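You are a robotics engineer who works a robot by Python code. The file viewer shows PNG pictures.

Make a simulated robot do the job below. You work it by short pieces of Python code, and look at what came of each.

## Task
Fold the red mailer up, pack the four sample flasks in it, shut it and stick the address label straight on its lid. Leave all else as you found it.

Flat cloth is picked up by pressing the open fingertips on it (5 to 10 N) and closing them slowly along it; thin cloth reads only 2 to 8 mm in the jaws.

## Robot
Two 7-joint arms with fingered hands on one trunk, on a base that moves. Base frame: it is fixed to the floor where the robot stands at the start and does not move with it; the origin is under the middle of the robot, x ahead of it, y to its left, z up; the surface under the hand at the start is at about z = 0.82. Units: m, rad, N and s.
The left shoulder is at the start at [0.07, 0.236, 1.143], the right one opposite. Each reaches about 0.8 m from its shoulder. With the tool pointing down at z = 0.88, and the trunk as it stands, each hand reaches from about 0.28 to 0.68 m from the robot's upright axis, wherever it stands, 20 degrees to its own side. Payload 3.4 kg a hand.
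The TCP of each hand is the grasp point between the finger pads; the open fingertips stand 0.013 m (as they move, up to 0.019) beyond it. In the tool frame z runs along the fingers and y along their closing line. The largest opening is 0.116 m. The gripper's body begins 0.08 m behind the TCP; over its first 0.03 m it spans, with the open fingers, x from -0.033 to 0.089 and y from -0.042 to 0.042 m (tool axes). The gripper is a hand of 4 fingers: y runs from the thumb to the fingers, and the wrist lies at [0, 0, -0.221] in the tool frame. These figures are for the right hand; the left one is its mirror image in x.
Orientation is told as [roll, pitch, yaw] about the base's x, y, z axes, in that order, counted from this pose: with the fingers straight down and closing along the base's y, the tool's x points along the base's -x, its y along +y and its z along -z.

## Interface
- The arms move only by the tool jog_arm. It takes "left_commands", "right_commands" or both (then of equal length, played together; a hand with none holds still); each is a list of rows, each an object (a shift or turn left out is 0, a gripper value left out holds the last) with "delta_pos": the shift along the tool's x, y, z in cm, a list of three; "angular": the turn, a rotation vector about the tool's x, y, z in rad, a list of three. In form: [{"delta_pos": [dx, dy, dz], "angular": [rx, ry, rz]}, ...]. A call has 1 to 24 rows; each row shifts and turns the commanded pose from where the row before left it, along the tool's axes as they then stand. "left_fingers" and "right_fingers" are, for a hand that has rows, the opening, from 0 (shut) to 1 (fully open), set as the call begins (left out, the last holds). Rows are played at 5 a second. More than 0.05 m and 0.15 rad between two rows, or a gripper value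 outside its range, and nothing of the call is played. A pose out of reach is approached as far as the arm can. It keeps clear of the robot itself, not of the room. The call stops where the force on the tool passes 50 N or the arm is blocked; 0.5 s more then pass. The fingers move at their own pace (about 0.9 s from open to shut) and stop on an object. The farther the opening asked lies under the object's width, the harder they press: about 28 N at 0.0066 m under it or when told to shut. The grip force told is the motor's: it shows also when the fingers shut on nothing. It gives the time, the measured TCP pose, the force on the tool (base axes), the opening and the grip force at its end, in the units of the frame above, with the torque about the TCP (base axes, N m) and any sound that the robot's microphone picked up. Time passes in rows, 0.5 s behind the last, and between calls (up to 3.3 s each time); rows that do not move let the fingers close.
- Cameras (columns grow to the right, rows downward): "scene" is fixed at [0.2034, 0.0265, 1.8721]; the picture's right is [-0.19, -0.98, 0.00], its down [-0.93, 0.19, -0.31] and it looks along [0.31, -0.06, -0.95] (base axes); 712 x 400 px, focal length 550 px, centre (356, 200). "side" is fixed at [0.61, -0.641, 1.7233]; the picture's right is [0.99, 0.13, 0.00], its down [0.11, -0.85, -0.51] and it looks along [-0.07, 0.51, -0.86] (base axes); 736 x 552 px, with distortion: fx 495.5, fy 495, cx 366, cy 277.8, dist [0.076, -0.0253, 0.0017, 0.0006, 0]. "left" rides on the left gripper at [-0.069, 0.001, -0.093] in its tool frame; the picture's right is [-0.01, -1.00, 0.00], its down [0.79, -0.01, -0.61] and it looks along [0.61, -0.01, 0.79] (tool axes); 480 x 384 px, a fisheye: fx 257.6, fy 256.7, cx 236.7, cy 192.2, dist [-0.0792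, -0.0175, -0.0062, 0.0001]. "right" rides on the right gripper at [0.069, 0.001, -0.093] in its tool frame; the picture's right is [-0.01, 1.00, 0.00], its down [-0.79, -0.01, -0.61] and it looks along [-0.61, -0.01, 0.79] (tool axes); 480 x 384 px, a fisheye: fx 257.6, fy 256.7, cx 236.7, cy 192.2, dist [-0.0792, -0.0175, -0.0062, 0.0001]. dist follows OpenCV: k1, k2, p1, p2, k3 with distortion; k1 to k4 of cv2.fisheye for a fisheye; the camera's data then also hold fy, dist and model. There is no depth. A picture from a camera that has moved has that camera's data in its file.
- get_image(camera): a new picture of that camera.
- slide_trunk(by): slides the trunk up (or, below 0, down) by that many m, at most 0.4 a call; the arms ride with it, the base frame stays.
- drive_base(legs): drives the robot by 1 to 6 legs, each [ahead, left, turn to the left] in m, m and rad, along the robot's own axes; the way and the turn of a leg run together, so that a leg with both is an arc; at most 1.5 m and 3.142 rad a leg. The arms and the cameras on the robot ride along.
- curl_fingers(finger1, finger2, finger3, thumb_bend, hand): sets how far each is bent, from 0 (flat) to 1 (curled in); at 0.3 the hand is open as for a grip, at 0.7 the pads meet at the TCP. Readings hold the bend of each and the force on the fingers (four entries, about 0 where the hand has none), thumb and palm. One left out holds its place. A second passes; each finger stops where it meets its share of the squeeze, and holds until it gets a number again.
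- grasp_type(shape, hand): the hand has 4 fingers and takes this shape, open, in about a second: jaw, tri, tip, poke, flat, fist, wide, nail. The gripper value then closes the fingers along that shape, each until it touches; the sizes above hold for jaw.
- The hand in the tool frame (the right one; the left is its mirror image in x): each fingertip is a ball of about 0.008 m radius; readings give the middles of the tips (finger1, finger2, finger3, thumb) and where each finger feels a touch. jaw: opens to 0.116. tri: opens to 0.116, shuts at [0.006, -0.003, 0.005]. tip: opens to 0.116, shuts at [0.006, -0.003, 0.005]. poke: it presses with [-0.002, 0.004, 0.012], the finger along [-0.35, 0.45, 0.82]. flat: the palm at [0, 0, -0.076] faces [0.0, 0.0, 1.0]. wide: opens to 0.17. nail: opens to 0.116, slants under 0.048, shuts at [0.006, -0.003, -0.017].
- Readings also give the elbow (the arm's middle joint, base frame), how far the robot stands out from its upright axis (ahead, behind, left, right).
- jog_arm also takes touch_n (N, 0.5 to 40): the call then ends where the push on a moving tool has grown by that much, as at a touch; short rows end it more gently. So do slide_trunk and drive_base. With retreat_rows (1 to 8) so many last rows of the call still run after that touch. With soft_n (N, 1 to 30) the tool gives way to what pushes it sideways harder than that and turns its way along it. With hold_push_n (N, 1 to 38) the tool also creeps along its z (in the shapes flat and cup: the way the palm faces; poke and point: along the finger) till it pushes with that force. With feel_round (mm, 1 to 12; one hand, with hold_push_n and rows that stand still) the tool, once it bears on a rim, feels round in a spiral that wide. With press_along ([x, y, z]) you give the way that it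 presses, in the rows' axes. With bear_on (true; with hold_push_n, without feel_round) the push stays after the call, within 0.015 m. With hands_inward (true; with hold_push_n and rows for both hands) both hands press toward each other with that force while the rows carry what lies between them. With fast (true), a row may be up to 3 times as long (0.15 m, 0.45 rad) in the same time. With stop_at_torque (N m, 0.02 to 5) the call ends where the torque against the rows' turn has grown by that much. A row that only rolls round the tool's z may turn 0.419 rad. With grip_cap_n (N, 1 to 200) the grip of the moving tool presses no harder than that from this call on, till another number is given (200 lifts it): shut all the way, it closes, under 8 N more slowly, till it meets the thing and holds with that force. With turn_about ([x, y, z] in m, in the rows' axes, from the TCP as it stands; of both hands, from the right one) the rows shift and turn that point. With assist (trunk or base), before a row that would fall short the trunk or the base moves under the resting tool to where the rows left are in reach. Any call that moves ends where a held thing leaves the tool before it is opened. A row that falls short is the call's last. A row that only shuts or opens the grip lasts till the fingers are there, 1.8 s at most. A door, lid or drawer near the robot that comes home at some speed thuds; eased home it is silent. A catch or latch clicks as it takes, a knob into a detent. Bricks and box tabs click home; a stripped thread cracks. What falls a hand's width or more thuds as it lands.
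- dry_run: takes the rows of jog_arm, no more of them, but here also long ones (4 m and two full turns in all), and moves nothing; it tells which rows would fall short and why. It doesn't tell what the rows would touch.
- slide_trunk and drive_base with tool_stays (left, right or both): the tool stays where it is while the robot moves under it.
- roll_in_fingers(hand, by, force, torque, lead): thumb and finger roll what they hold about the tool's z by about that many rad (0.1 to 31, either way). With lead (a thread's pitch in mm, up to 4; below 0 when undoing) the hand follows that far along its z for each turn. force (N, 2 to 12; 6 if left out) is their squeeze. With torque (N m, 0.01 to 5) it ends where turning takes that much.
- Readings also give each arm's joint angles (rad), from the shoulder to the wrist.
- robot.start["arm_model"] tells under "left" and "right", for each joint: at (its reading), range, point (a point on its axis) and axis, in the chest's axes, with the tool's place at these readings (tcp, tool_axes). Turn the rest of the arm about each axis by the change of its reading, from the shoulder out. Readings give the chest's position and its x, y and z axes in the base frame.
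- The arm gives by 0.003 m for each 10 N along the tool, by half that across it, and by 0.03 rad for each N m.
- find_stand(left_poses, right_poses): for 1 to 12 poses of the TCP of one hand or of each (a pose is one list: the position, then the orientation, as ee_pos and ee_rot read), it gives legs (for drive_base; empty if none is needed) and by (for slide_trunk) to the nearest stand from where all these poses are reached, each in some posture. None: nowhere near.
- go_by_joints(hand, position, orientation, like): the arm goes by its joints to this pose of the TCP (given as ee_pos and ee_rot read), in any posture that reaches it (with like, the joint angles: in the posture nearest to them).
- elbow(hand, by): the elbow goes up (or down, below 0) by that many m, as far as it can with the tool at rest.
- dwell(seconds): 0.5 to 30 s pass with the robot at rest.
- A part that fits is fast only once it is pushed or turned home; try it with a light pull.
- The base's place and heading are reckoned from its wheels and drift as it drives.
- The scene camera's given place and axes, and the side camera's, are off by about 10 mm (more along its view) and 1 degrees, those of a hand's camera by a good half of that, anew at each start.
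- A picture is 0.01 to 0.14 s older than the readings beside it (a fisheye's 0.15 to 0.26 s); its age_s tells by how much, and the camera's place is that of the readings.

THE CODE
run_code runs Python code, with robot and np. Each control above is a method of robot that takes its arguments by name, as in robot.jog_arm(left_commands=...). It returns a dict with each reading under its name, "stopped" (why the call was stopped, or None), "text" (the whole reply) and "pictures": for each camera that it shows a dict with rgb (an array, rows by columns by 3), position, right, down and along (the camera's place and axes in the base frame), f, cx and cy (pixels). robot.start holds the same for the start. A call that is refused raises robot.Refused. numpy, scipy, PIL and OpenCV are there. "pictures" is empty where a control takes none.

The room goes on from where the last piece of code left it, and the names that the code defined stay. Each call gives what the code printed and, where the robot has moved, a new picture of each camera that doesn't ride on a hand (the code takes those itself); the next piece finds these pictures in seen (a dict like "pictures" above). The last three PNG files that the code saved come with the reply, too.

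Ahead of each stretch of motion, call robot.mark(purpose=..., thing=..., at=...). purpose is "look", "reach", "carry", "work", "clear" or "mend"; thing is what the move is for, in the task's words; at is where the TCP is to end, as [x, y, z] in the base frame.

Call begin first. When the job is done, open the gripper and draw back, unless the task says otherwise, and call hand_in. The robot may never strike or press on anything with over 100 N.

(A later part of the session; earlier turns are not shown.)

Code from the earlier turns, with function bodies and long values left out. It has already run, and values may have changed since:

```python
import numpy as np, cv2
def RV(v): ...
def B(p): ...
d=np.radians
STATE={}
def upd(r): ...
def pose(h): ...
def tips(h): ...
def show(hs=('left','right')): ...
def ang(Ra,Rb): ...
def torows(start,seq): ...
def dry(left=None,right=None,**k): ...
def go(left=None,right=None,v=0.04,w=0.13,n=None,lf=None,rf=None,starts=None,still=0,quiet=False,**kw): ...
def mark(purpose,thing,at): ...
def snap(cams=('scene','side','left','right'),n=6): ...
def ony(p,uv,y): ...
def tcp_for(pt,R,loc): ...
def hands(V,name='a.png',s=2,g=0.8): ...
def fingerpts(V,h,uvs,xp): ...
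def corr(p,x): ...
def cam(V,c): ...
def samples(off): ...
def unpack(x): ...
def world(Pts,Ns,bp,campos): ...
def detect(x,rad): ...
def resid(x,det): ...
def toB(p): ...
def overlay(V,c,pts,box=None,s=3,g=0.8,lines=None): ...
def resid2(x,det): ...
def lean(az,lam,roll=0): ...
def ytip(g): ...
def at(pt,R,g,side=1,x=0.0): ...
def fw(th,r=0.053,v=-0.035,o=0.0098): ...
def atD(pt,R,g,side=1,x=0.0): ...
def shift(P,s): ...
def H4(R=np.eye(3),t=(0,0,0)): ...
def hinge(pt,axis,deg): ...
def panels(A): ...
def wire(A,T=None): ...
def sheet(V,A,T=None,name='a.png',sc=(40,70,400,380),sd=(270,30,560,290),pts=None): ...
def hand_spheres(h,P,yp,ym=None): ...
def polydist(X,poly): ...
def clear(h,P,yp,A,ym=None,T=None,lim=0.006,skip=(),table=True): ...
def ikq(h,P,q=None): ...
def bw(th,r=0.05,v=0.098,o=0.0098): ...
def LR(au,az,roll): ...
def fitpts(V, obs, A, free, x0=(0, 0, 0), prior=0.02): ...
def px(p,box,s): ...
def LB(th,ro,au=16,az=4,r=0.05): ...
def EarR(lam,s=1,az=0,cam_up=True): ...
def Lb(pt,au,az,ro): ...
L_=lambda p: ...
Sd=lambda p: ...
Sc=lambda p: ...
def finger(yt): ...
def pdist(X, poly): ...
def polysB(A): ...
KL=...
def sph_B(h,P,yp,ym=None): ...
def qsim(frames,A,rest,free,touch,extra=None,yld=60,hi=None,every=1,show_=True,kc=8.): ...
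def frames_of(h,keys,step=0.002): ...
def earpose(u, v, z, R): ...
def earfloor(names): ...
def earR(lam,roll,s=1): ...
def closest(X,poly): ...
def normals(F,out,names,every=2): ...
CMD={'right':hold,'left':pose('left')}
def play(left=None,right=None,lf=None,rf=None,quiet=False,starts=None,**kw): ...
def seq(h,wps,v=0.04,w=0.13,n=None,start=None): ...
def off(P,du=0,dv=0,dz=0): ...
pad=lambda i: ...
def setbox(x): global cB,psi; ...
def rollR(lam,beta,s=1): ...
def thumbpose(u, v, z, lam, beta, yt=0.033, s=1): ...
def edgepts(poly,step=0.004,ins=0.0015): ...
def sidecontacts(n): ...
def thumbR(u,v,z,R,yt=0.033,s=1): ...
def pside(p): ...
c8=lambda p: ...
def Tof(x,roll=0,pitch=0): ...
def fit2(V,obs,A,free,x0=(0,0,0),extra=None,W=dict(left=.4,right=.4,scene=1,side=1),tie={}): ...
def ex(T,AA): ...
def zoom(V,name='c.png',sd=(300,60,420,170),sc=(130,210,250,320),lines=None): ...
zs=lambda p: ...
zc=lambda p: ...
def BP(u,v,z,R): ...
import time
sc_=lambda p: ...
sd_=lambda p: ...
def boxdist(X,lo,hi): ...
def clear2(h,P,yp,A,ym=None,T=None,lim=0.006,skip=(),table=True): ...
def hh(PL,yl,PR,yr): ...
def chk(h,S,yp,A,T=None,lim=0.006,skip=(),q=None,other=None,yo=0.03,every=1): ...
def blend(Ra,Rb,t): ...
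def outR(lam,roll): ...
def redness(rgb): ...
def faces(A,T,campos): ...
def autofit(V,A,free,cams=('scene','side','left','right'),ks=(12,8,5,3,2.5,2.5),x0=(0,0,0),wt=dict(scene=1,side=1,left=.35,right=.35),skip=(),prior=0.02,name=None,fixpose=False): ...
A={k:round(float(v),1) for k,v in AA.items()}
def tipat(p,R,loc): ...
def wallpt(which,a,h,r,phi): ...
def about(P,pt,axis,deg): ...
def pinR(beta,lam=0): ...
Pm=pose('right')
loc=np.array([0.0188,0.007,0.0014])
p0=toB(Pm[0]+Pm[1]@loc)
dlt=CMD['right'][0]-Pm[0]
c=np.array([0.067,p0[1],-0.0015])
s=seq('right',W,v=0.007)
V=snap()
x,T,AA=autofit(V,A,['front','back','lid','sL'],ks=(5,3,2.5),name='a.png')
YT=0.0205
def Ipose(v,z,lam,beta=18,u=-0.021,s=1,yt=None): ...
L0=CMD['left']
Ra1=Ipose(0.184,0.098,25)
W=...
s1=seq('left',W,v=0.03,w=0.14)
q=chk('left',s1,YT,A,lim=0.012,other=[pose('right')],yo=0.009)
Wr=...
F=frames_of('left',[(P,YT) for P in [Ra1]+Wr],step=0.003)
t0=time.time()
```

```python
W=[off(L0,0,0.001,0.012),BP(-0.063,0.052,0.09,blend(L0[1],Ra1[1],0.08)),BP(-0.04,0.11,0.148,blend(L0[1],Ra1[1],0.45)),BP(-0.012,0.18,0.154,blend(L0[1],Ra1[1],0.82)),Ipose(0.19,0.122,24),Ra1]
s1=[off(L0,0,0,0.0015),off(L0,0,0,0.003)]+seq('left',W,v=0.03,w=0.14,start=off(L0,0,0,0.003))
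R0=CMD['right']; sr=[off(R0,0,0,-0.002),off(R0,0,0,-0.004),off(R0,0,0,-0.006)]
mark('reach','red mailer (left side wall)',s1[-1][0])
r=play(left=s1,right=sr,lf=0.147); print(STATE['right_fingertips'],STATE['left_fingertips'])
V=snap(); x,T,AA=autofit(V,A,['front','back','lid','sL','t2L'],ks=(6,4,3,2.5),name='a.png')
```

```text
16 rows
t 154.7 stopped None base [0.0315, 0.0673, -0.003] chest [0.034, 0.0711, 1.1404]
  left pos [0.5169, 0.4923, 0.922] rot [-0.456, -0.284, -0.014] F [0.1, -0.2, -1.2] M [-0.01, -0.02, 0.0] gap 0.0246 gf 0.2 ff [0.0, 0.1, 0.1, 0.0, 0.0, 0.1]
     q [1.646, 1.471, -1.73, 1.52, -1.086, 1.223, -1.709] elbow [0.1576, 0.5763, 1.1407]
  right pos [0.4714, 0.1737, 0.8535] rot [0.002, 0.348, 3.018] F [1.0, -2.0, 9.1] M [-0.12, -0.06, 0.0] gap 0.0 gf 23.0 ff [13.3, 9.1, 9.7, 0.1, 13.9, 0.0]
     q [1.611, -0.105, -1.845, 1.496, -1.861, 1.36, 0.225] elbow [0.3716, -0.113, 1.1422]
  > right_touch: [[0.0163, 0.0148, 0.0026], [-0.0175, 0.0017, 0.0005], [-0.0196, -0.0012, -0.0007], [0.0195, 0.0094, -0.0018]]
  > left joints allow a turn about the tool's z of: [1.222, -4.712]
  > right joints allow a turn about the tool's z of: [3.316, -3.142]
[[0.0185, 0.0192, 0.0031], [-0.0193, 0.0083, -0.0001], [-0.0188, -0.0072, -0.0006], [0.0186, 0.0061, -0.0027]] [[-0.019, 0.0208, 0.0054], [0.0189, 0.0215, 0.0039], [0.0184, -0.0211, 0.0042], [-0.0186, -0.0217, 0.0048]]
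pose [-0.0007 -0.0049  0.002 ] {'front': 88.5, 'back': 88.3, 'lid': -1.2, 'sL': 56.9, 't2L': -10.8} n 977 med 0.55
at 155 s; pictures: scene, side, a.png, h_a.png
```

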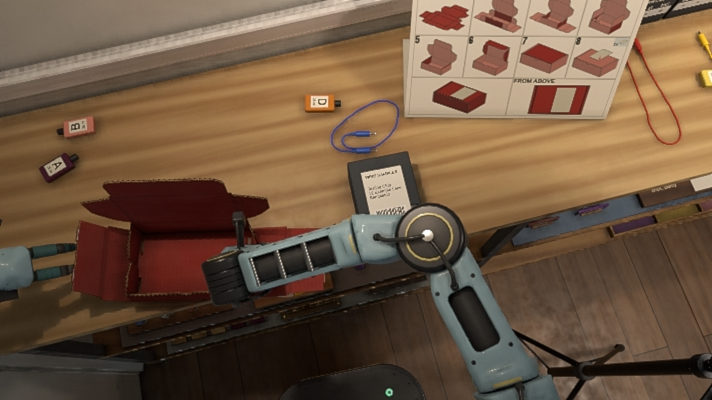

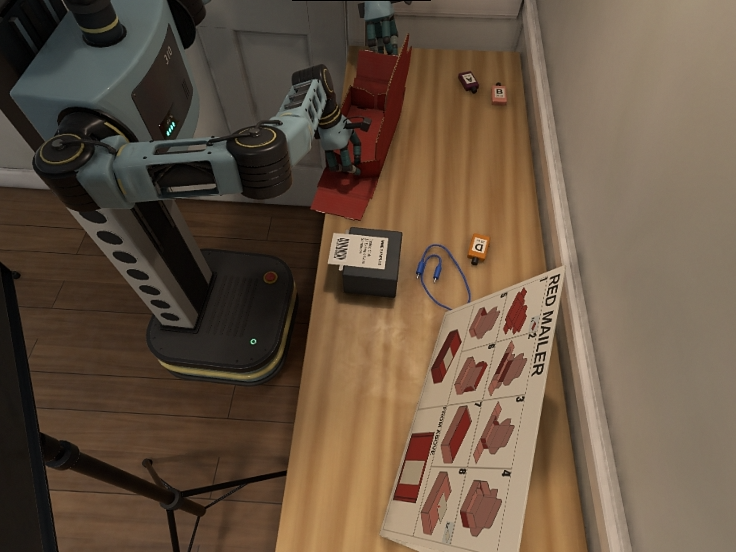

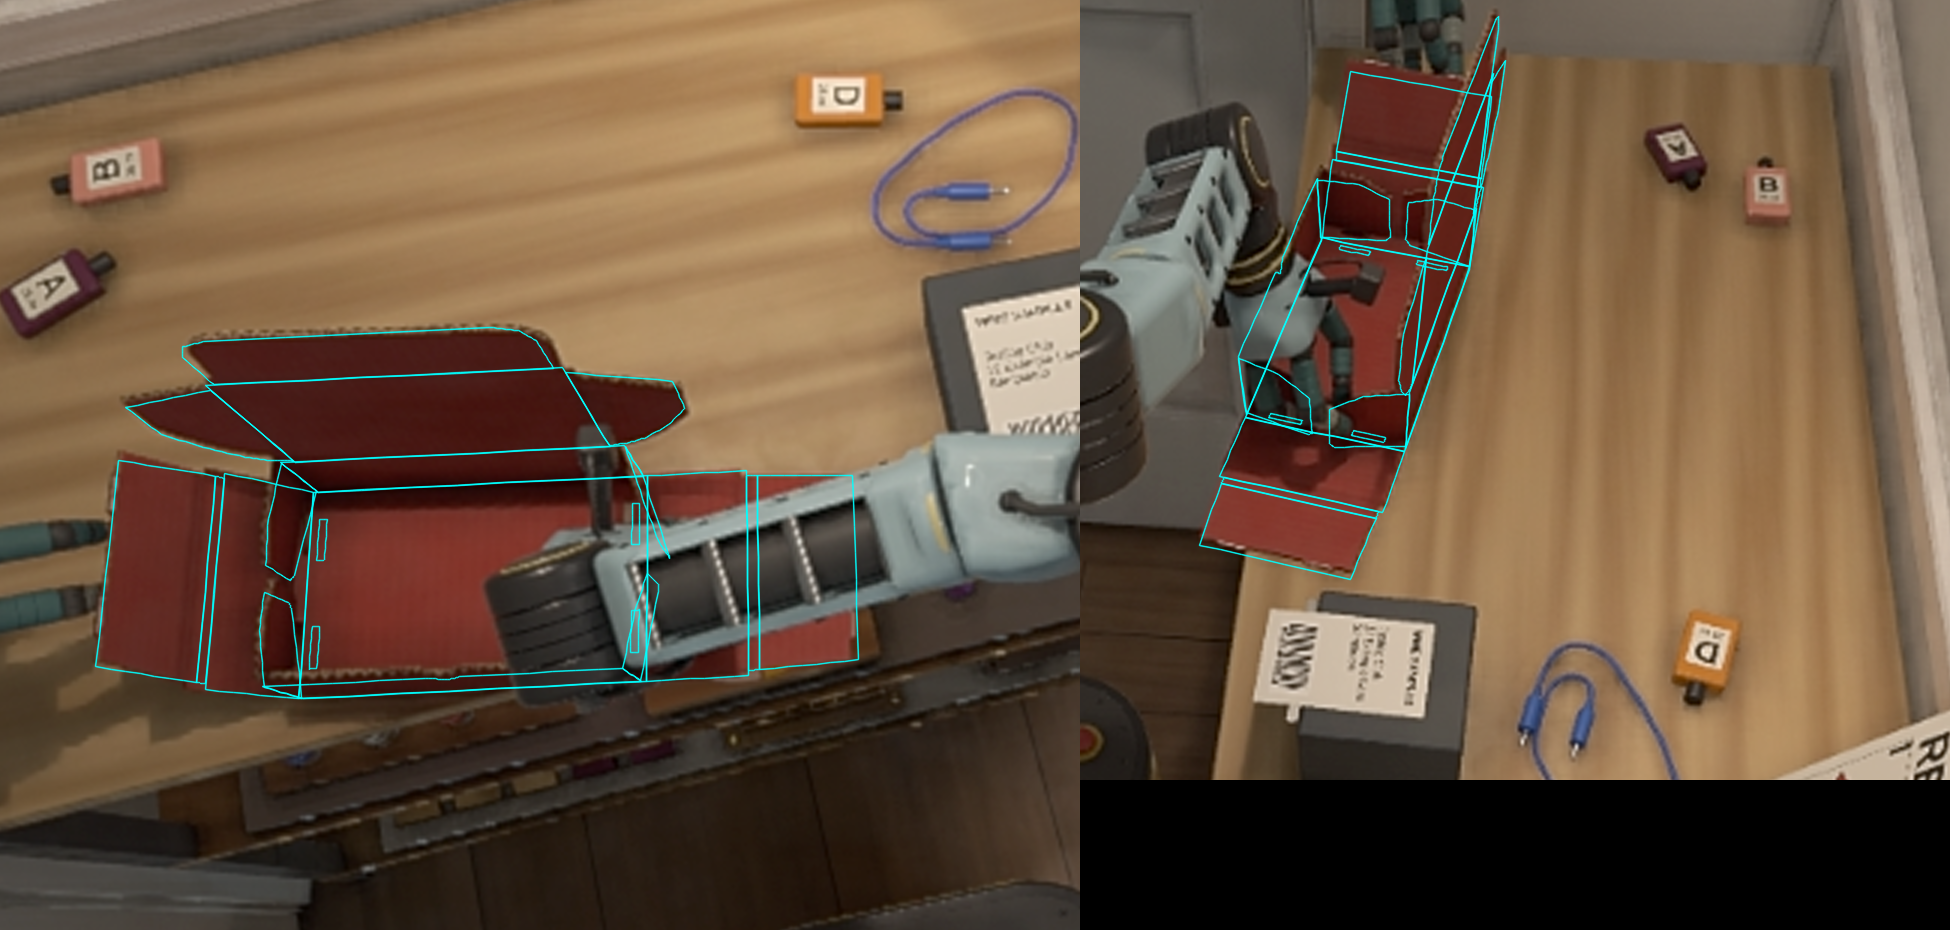

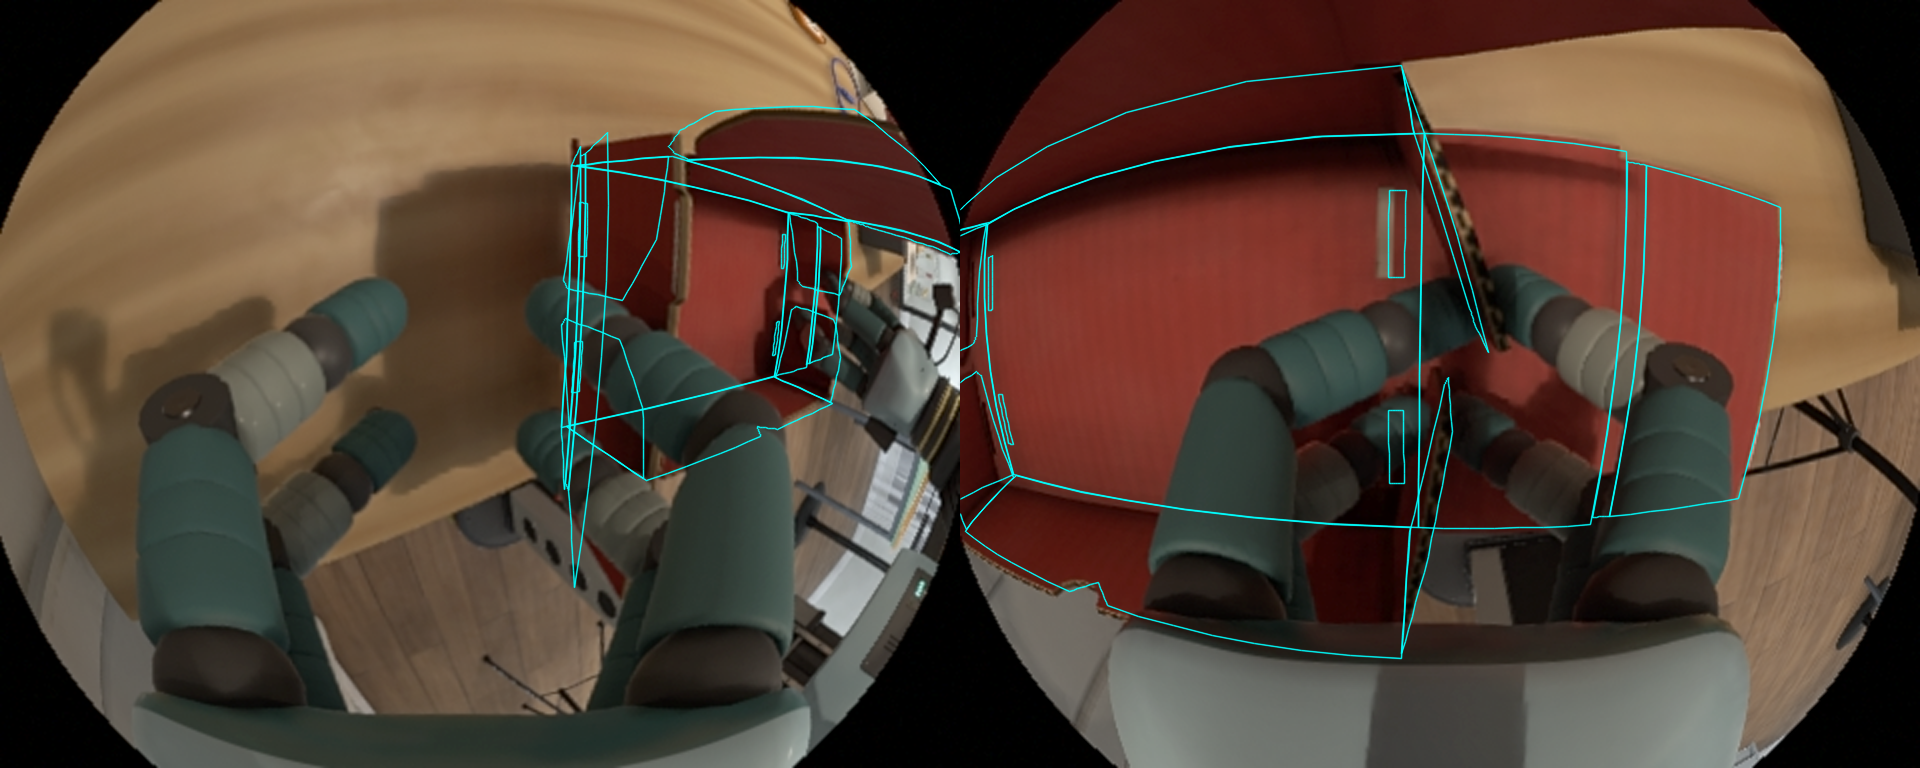

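```python
x,T,AA=autofit(V,{**A,'roll':2.5,'sR':2.5},['front','back','lid','sL','t2L','roll','sR','pitch'],ks=(8,6,4,3,2.5,2.5),name='a.png')
```

```text
pose [-0.0005 -0.0009  0.0011] {'front': 91.2, 'back': 87.7, 'lid': 0.0, 'sL': 49.0, 't2L': 10.3, 'roll': 3.0, 'sR': 3.5, 'pitch': 0.1} n 1047 med 0.33
at 155 s; pictures: a.png, h_a.png
```

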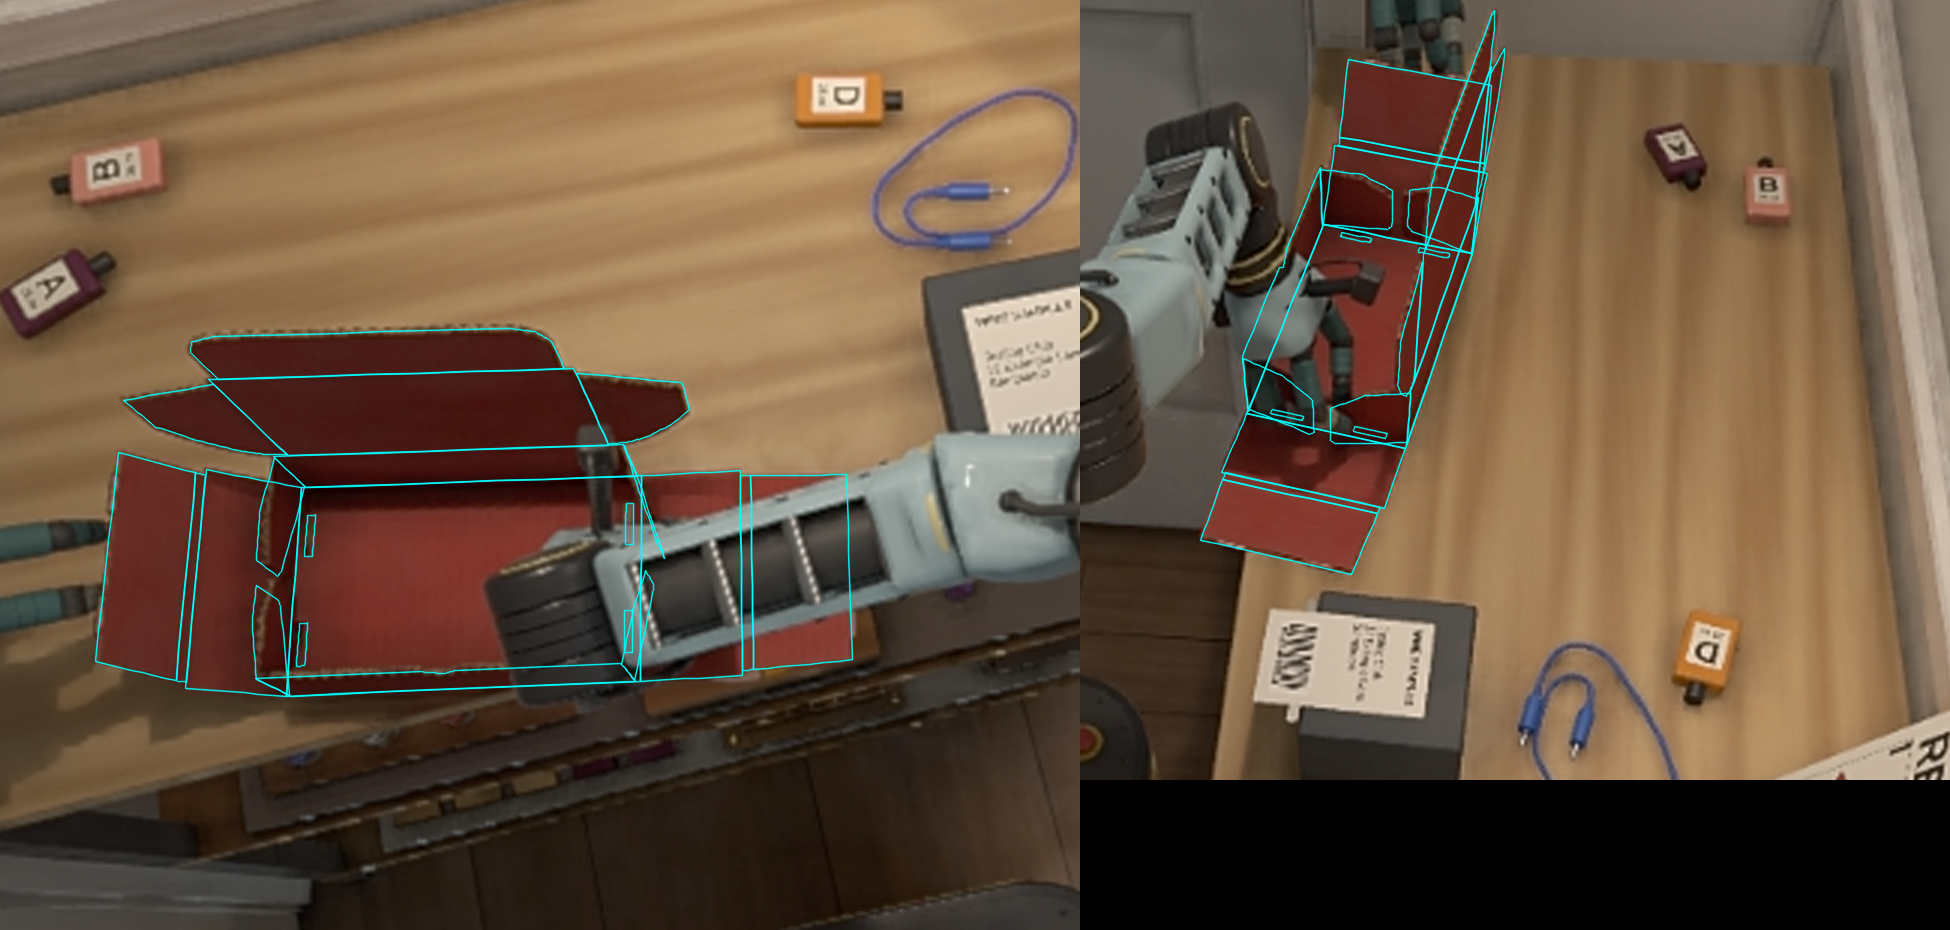

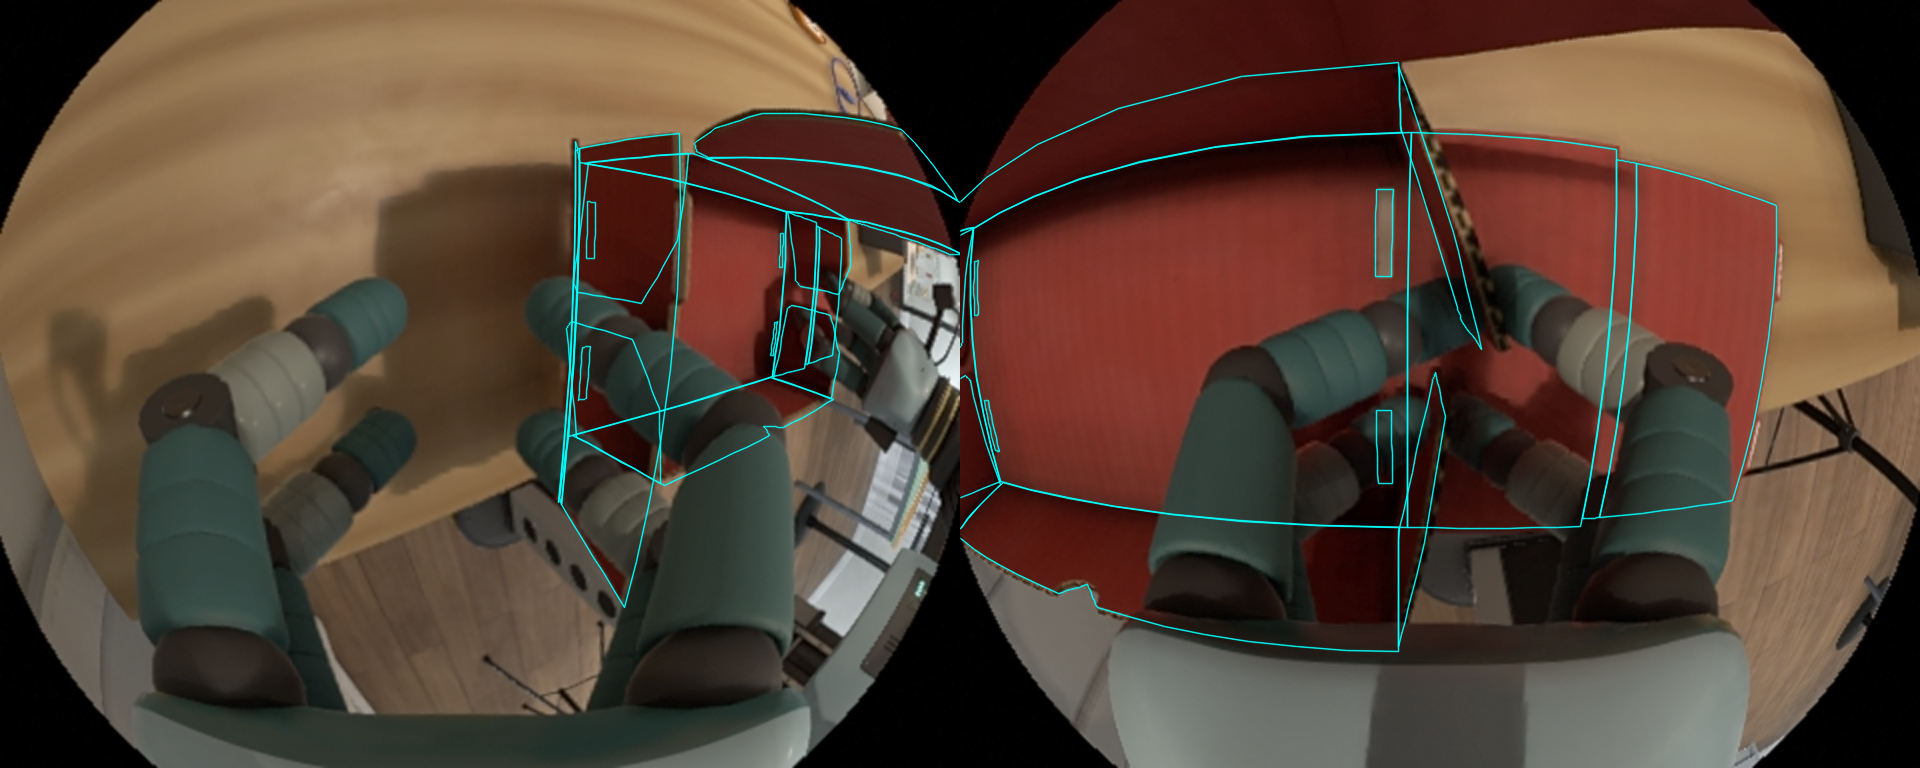

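```python
setbox(x); A.update(front=90,back=87.5,lid=0,sL=50,t2L=10.5,roll=0)
R0=CMD['right']; sr=[off(R0,0,dv,0) for dv in(0.004,0.009,0.014,0.018)]
sl=[CMD['left']]*2+seq('left',[Ipose(0.16,0.105,24),Ipose(0.134,0.108,22),Ipose(0.112,0.108,18)],v=0.016)
mark('work','red mailer (left side wall)',sl[-1][0])
r=play(left=sl,right=sr); print(STATE['right_fingertips'],toB(tips('right')).round(4),toB(tips('left')).round(4))
V=snap(); x,T,AA=autofit(V,{**A,'sL':82,'t1L':19,'t2L':18,'roll':0.5,'eFL':85,'eBL':85,'eFR':100,'eBR':88},['front','back','lid','sL','t2L','roll','sR'],ks=(8,6,4,3,2.5,2.5),name='a.png')
```

```text
box [0.4856 0.2867 0.823 ] -0.1502
8 rows
t 156.8 stopped None base [0.0315, 0.0673, -0.003] chest [0.0336, 0.0707, 1.1404]
  left pos [0.5043, 0.42, 0.9329] rot [-0.325, -0.298, -0.051] F [-0.1, 0.3, 0.2] M [-0.02, 0.0, 0.0] gap 0.0238 gf 0.1 ff [0.1, 0.1, 0.6, 0.0, 0.0, 0.0]
     q [1.665, 1.492, -1.684, 1.862, -1.333, 1.178, -1.353] elbow [0.1528, 0.576, 1.1417]
  right pos [0.4721, 0.1918, 0.8538] rot [0.001, 0.353, 3.012] F [2.6, -2.2, 10.7] M [-0.25, -0.11, -0.11] gap 0.0 gf 22.3 ff [14.5, 9.2, 8.5, 0.0, 13.4, 0.0]
     q [1.6, -0.173, -1.84, 1.408, -1.855, 1.367, 0.213] elbow [0.3648, -0.0936, 1.1414]
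  > left_touch: [-, -, [0.0229, -0.0265, 0.0073], -]
  > right_touch: [[0.0183, 0.0147, 0.0028], [-0.0192, 0.0012, -0.0007], [-0.0178, -0.0013, 0.0002], [0.019, 0.0128, -0.0044]]
  > left joints allow a turn about the tool's z of: [1.571, -4.363]
  > right joints allow a turn about the tool's z of: [3.142, -3.142]
[[0.0192, 0.0202, 0.0032], [-0.0193, 0.0083, -0.0001], [-0.019, -0.0061, -0.0017], [0.0179, 0.008, -0.0047]] [[ 0.0204 -0.1156  0.0345]
 [-0.0171 -0.1045  0.0242]
 [-0.0176 -0.0901  0.0258]
 [ 0.0162 -0.1035  0.0414]] [[ 0.0183  0.1546  0.1042]
 [-0.0182  0.1522  0.0943]
 [-0.0183  0.112   0.1059]
 [ 0.0178  0.1143  0.1176]]
pose [-0.0004  0.001   0.0001] {'front': 90.4, 'back': 85.2, 'lid': 0.3, 'sL': 81.7, 't2L': 12.2, 'roll': 0.3, 'sR': 1.3} n 1250 med 0.39
at 157 s; pictures: scene, side, a.png, h_a.png
```

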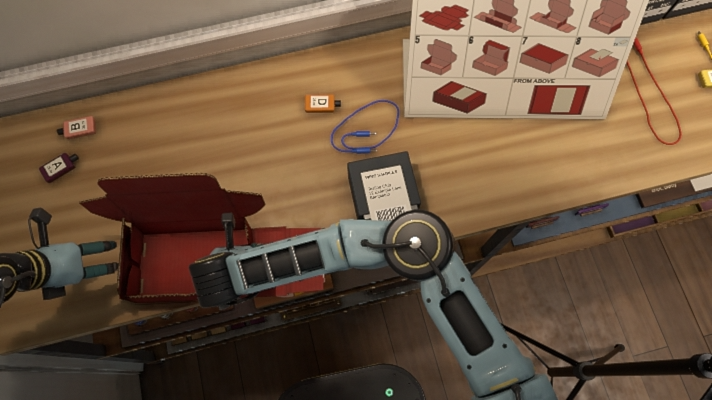

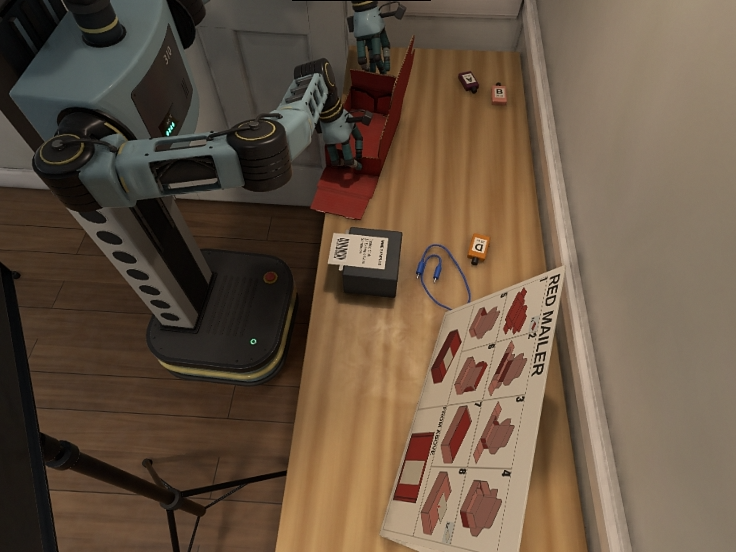

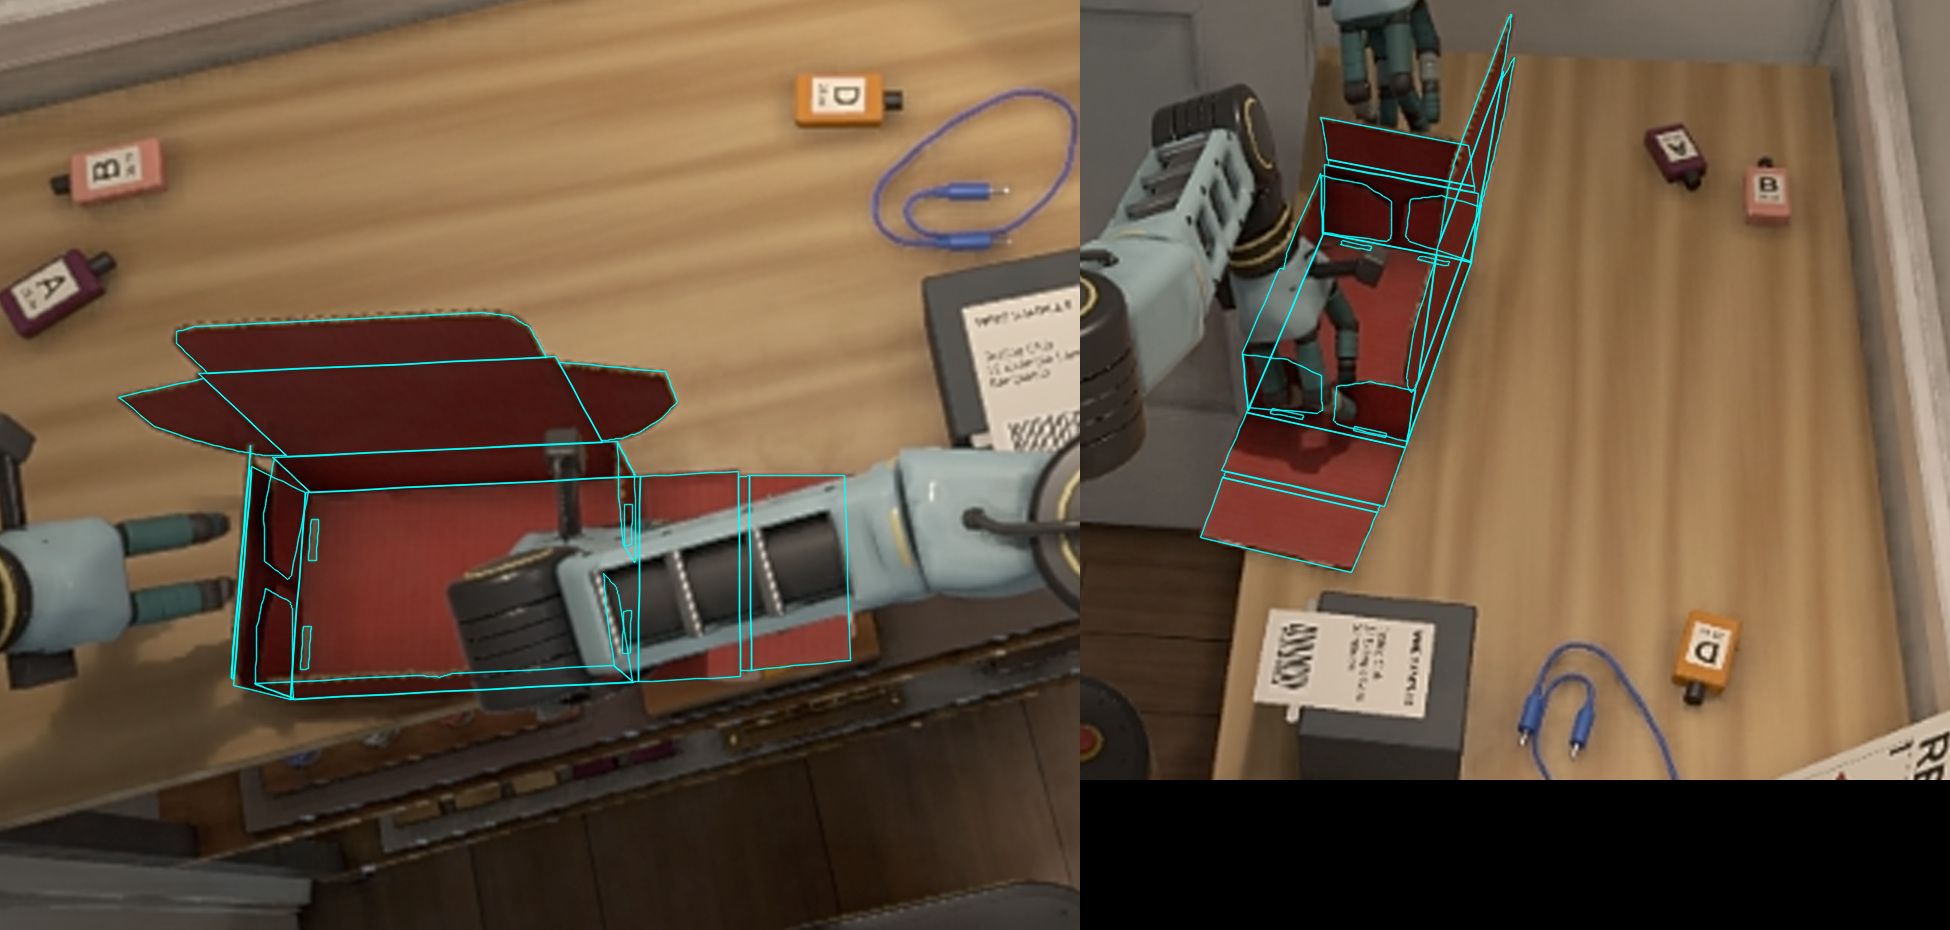

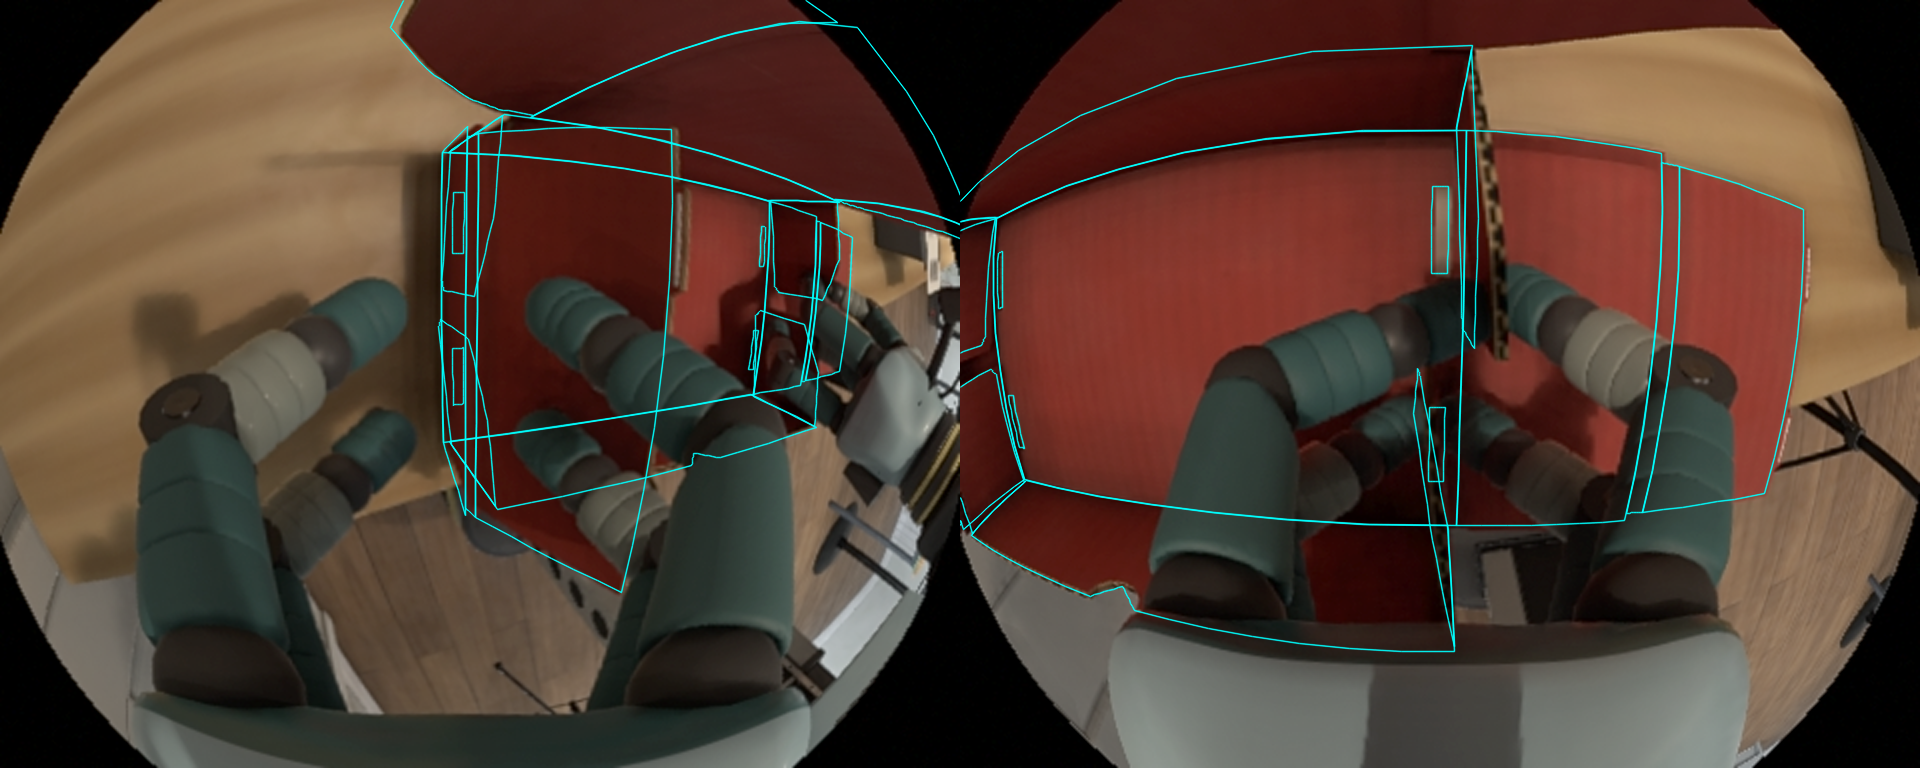

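```python
setbox(x); A.update(front=90,back=85.5,roll=0,eFL=88,eBL=88,eFR=100,eBR=84)
sl=seq('left',[Ipose(0.091,0.104,14),Ipose(0.079,0.092,9),Ipose(0.0765,0.0785,5),Ipose(0.0785,0.068,2)],v=0.011)
mark('work','red mailer (left inner wall)',sl[-1][0])
r=play(left=sl); show(('right',)); print(toB(tips('left')).round(4))
V=snap(); x,T,AA=autofit(V,{**A,'sL':90,'t1L':55,'t2L':50},['front','back','lid','sL','t2L','roll'],ks=(6,4,3,2.5,2.5),name='a.png')
```

```text
box [0.4853 0.2878 0.823 ] -0.1501
7 rows
t 158.7 stopped None base [0.0315, 0.0673, -0.003] chest [0.0331, 0.0713, 1.1389]
  left pos [0.4978, 0.3865, 0.9007] rot [-0.039, -0.312, -0.14] F [1.2, 0.5, 1.9] M [-0.06, 0.07, 0.02] gap 0.024 gf 0.0 ff [0.1, 0.0, 2.4, 0.1, 0.0, 0.0]
     q [1.625, 1.398, -1.717, 2.07, -1.742, 1.197, -1.012] elbow [0.176, 0.5694, 1.14]
  > left_touch: [-, -, [0.023, -0.0247, 0.0152], -]
  > right_touch: [[0.0183, 0.0149, 0.003], [-0.0186, 0.0019, -0.0006], [-0.0185, -0.0007, 0.0001], [0.0189, 0.0126, -0.0045]]
  > left joints allow a turn about the tool's z of: [1.92, -4.014]
t 158.7 stopped None base [0.0315, 0.0673, -0.003] chest [0.0331, 0.0713, 1.1389]
  right pos [0.4721, 0.1918, 0.8538] rot [-0.001, 0.353, 3.012] F [1.2, -2.8, 11.3] M [-0.18, -0.09, -0.12] gap 0.0 gf 22.8 ff [14.3, 9.2, 8.7, 0.0, 13.5, 0.0]
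     q [1.6, -0.173, -1.84, 1.408, -1.855, 1.367, 0.211] elbow [0.3648, -0.0936, 1.1414]
  > left_touch: [-, -, [0.023, -0.0247, 0.0152], -]
  > right_touch: [[0.0183, 0.0149, 0.003], [-0.0186, 0.0019, -0.0006], [-0.0185, -0.0007, 0.0001], [0.0189, 0.0126, -0.0045]]
  > left joints allow a turn about the tool's z of: [1.92, -4.014]
[[ 0.0173  0.1203  0.0776]
 [-0.0192  0.1207  0.0674]
 [-0.0191  0.0771  0.0663]
 [ 0.0167  0.0778  0.0796]]
pose [-0.0002 -0.0002  0.0017] {'front': 90.3, 'back': 85.5, 'lid': -0.1, 'sL': 91.1, 't2L': 36.1, 'roll': -0.1} n 1049 med 0.34
at 159 s; pictures: scene, side, a.png, h_a.png
```

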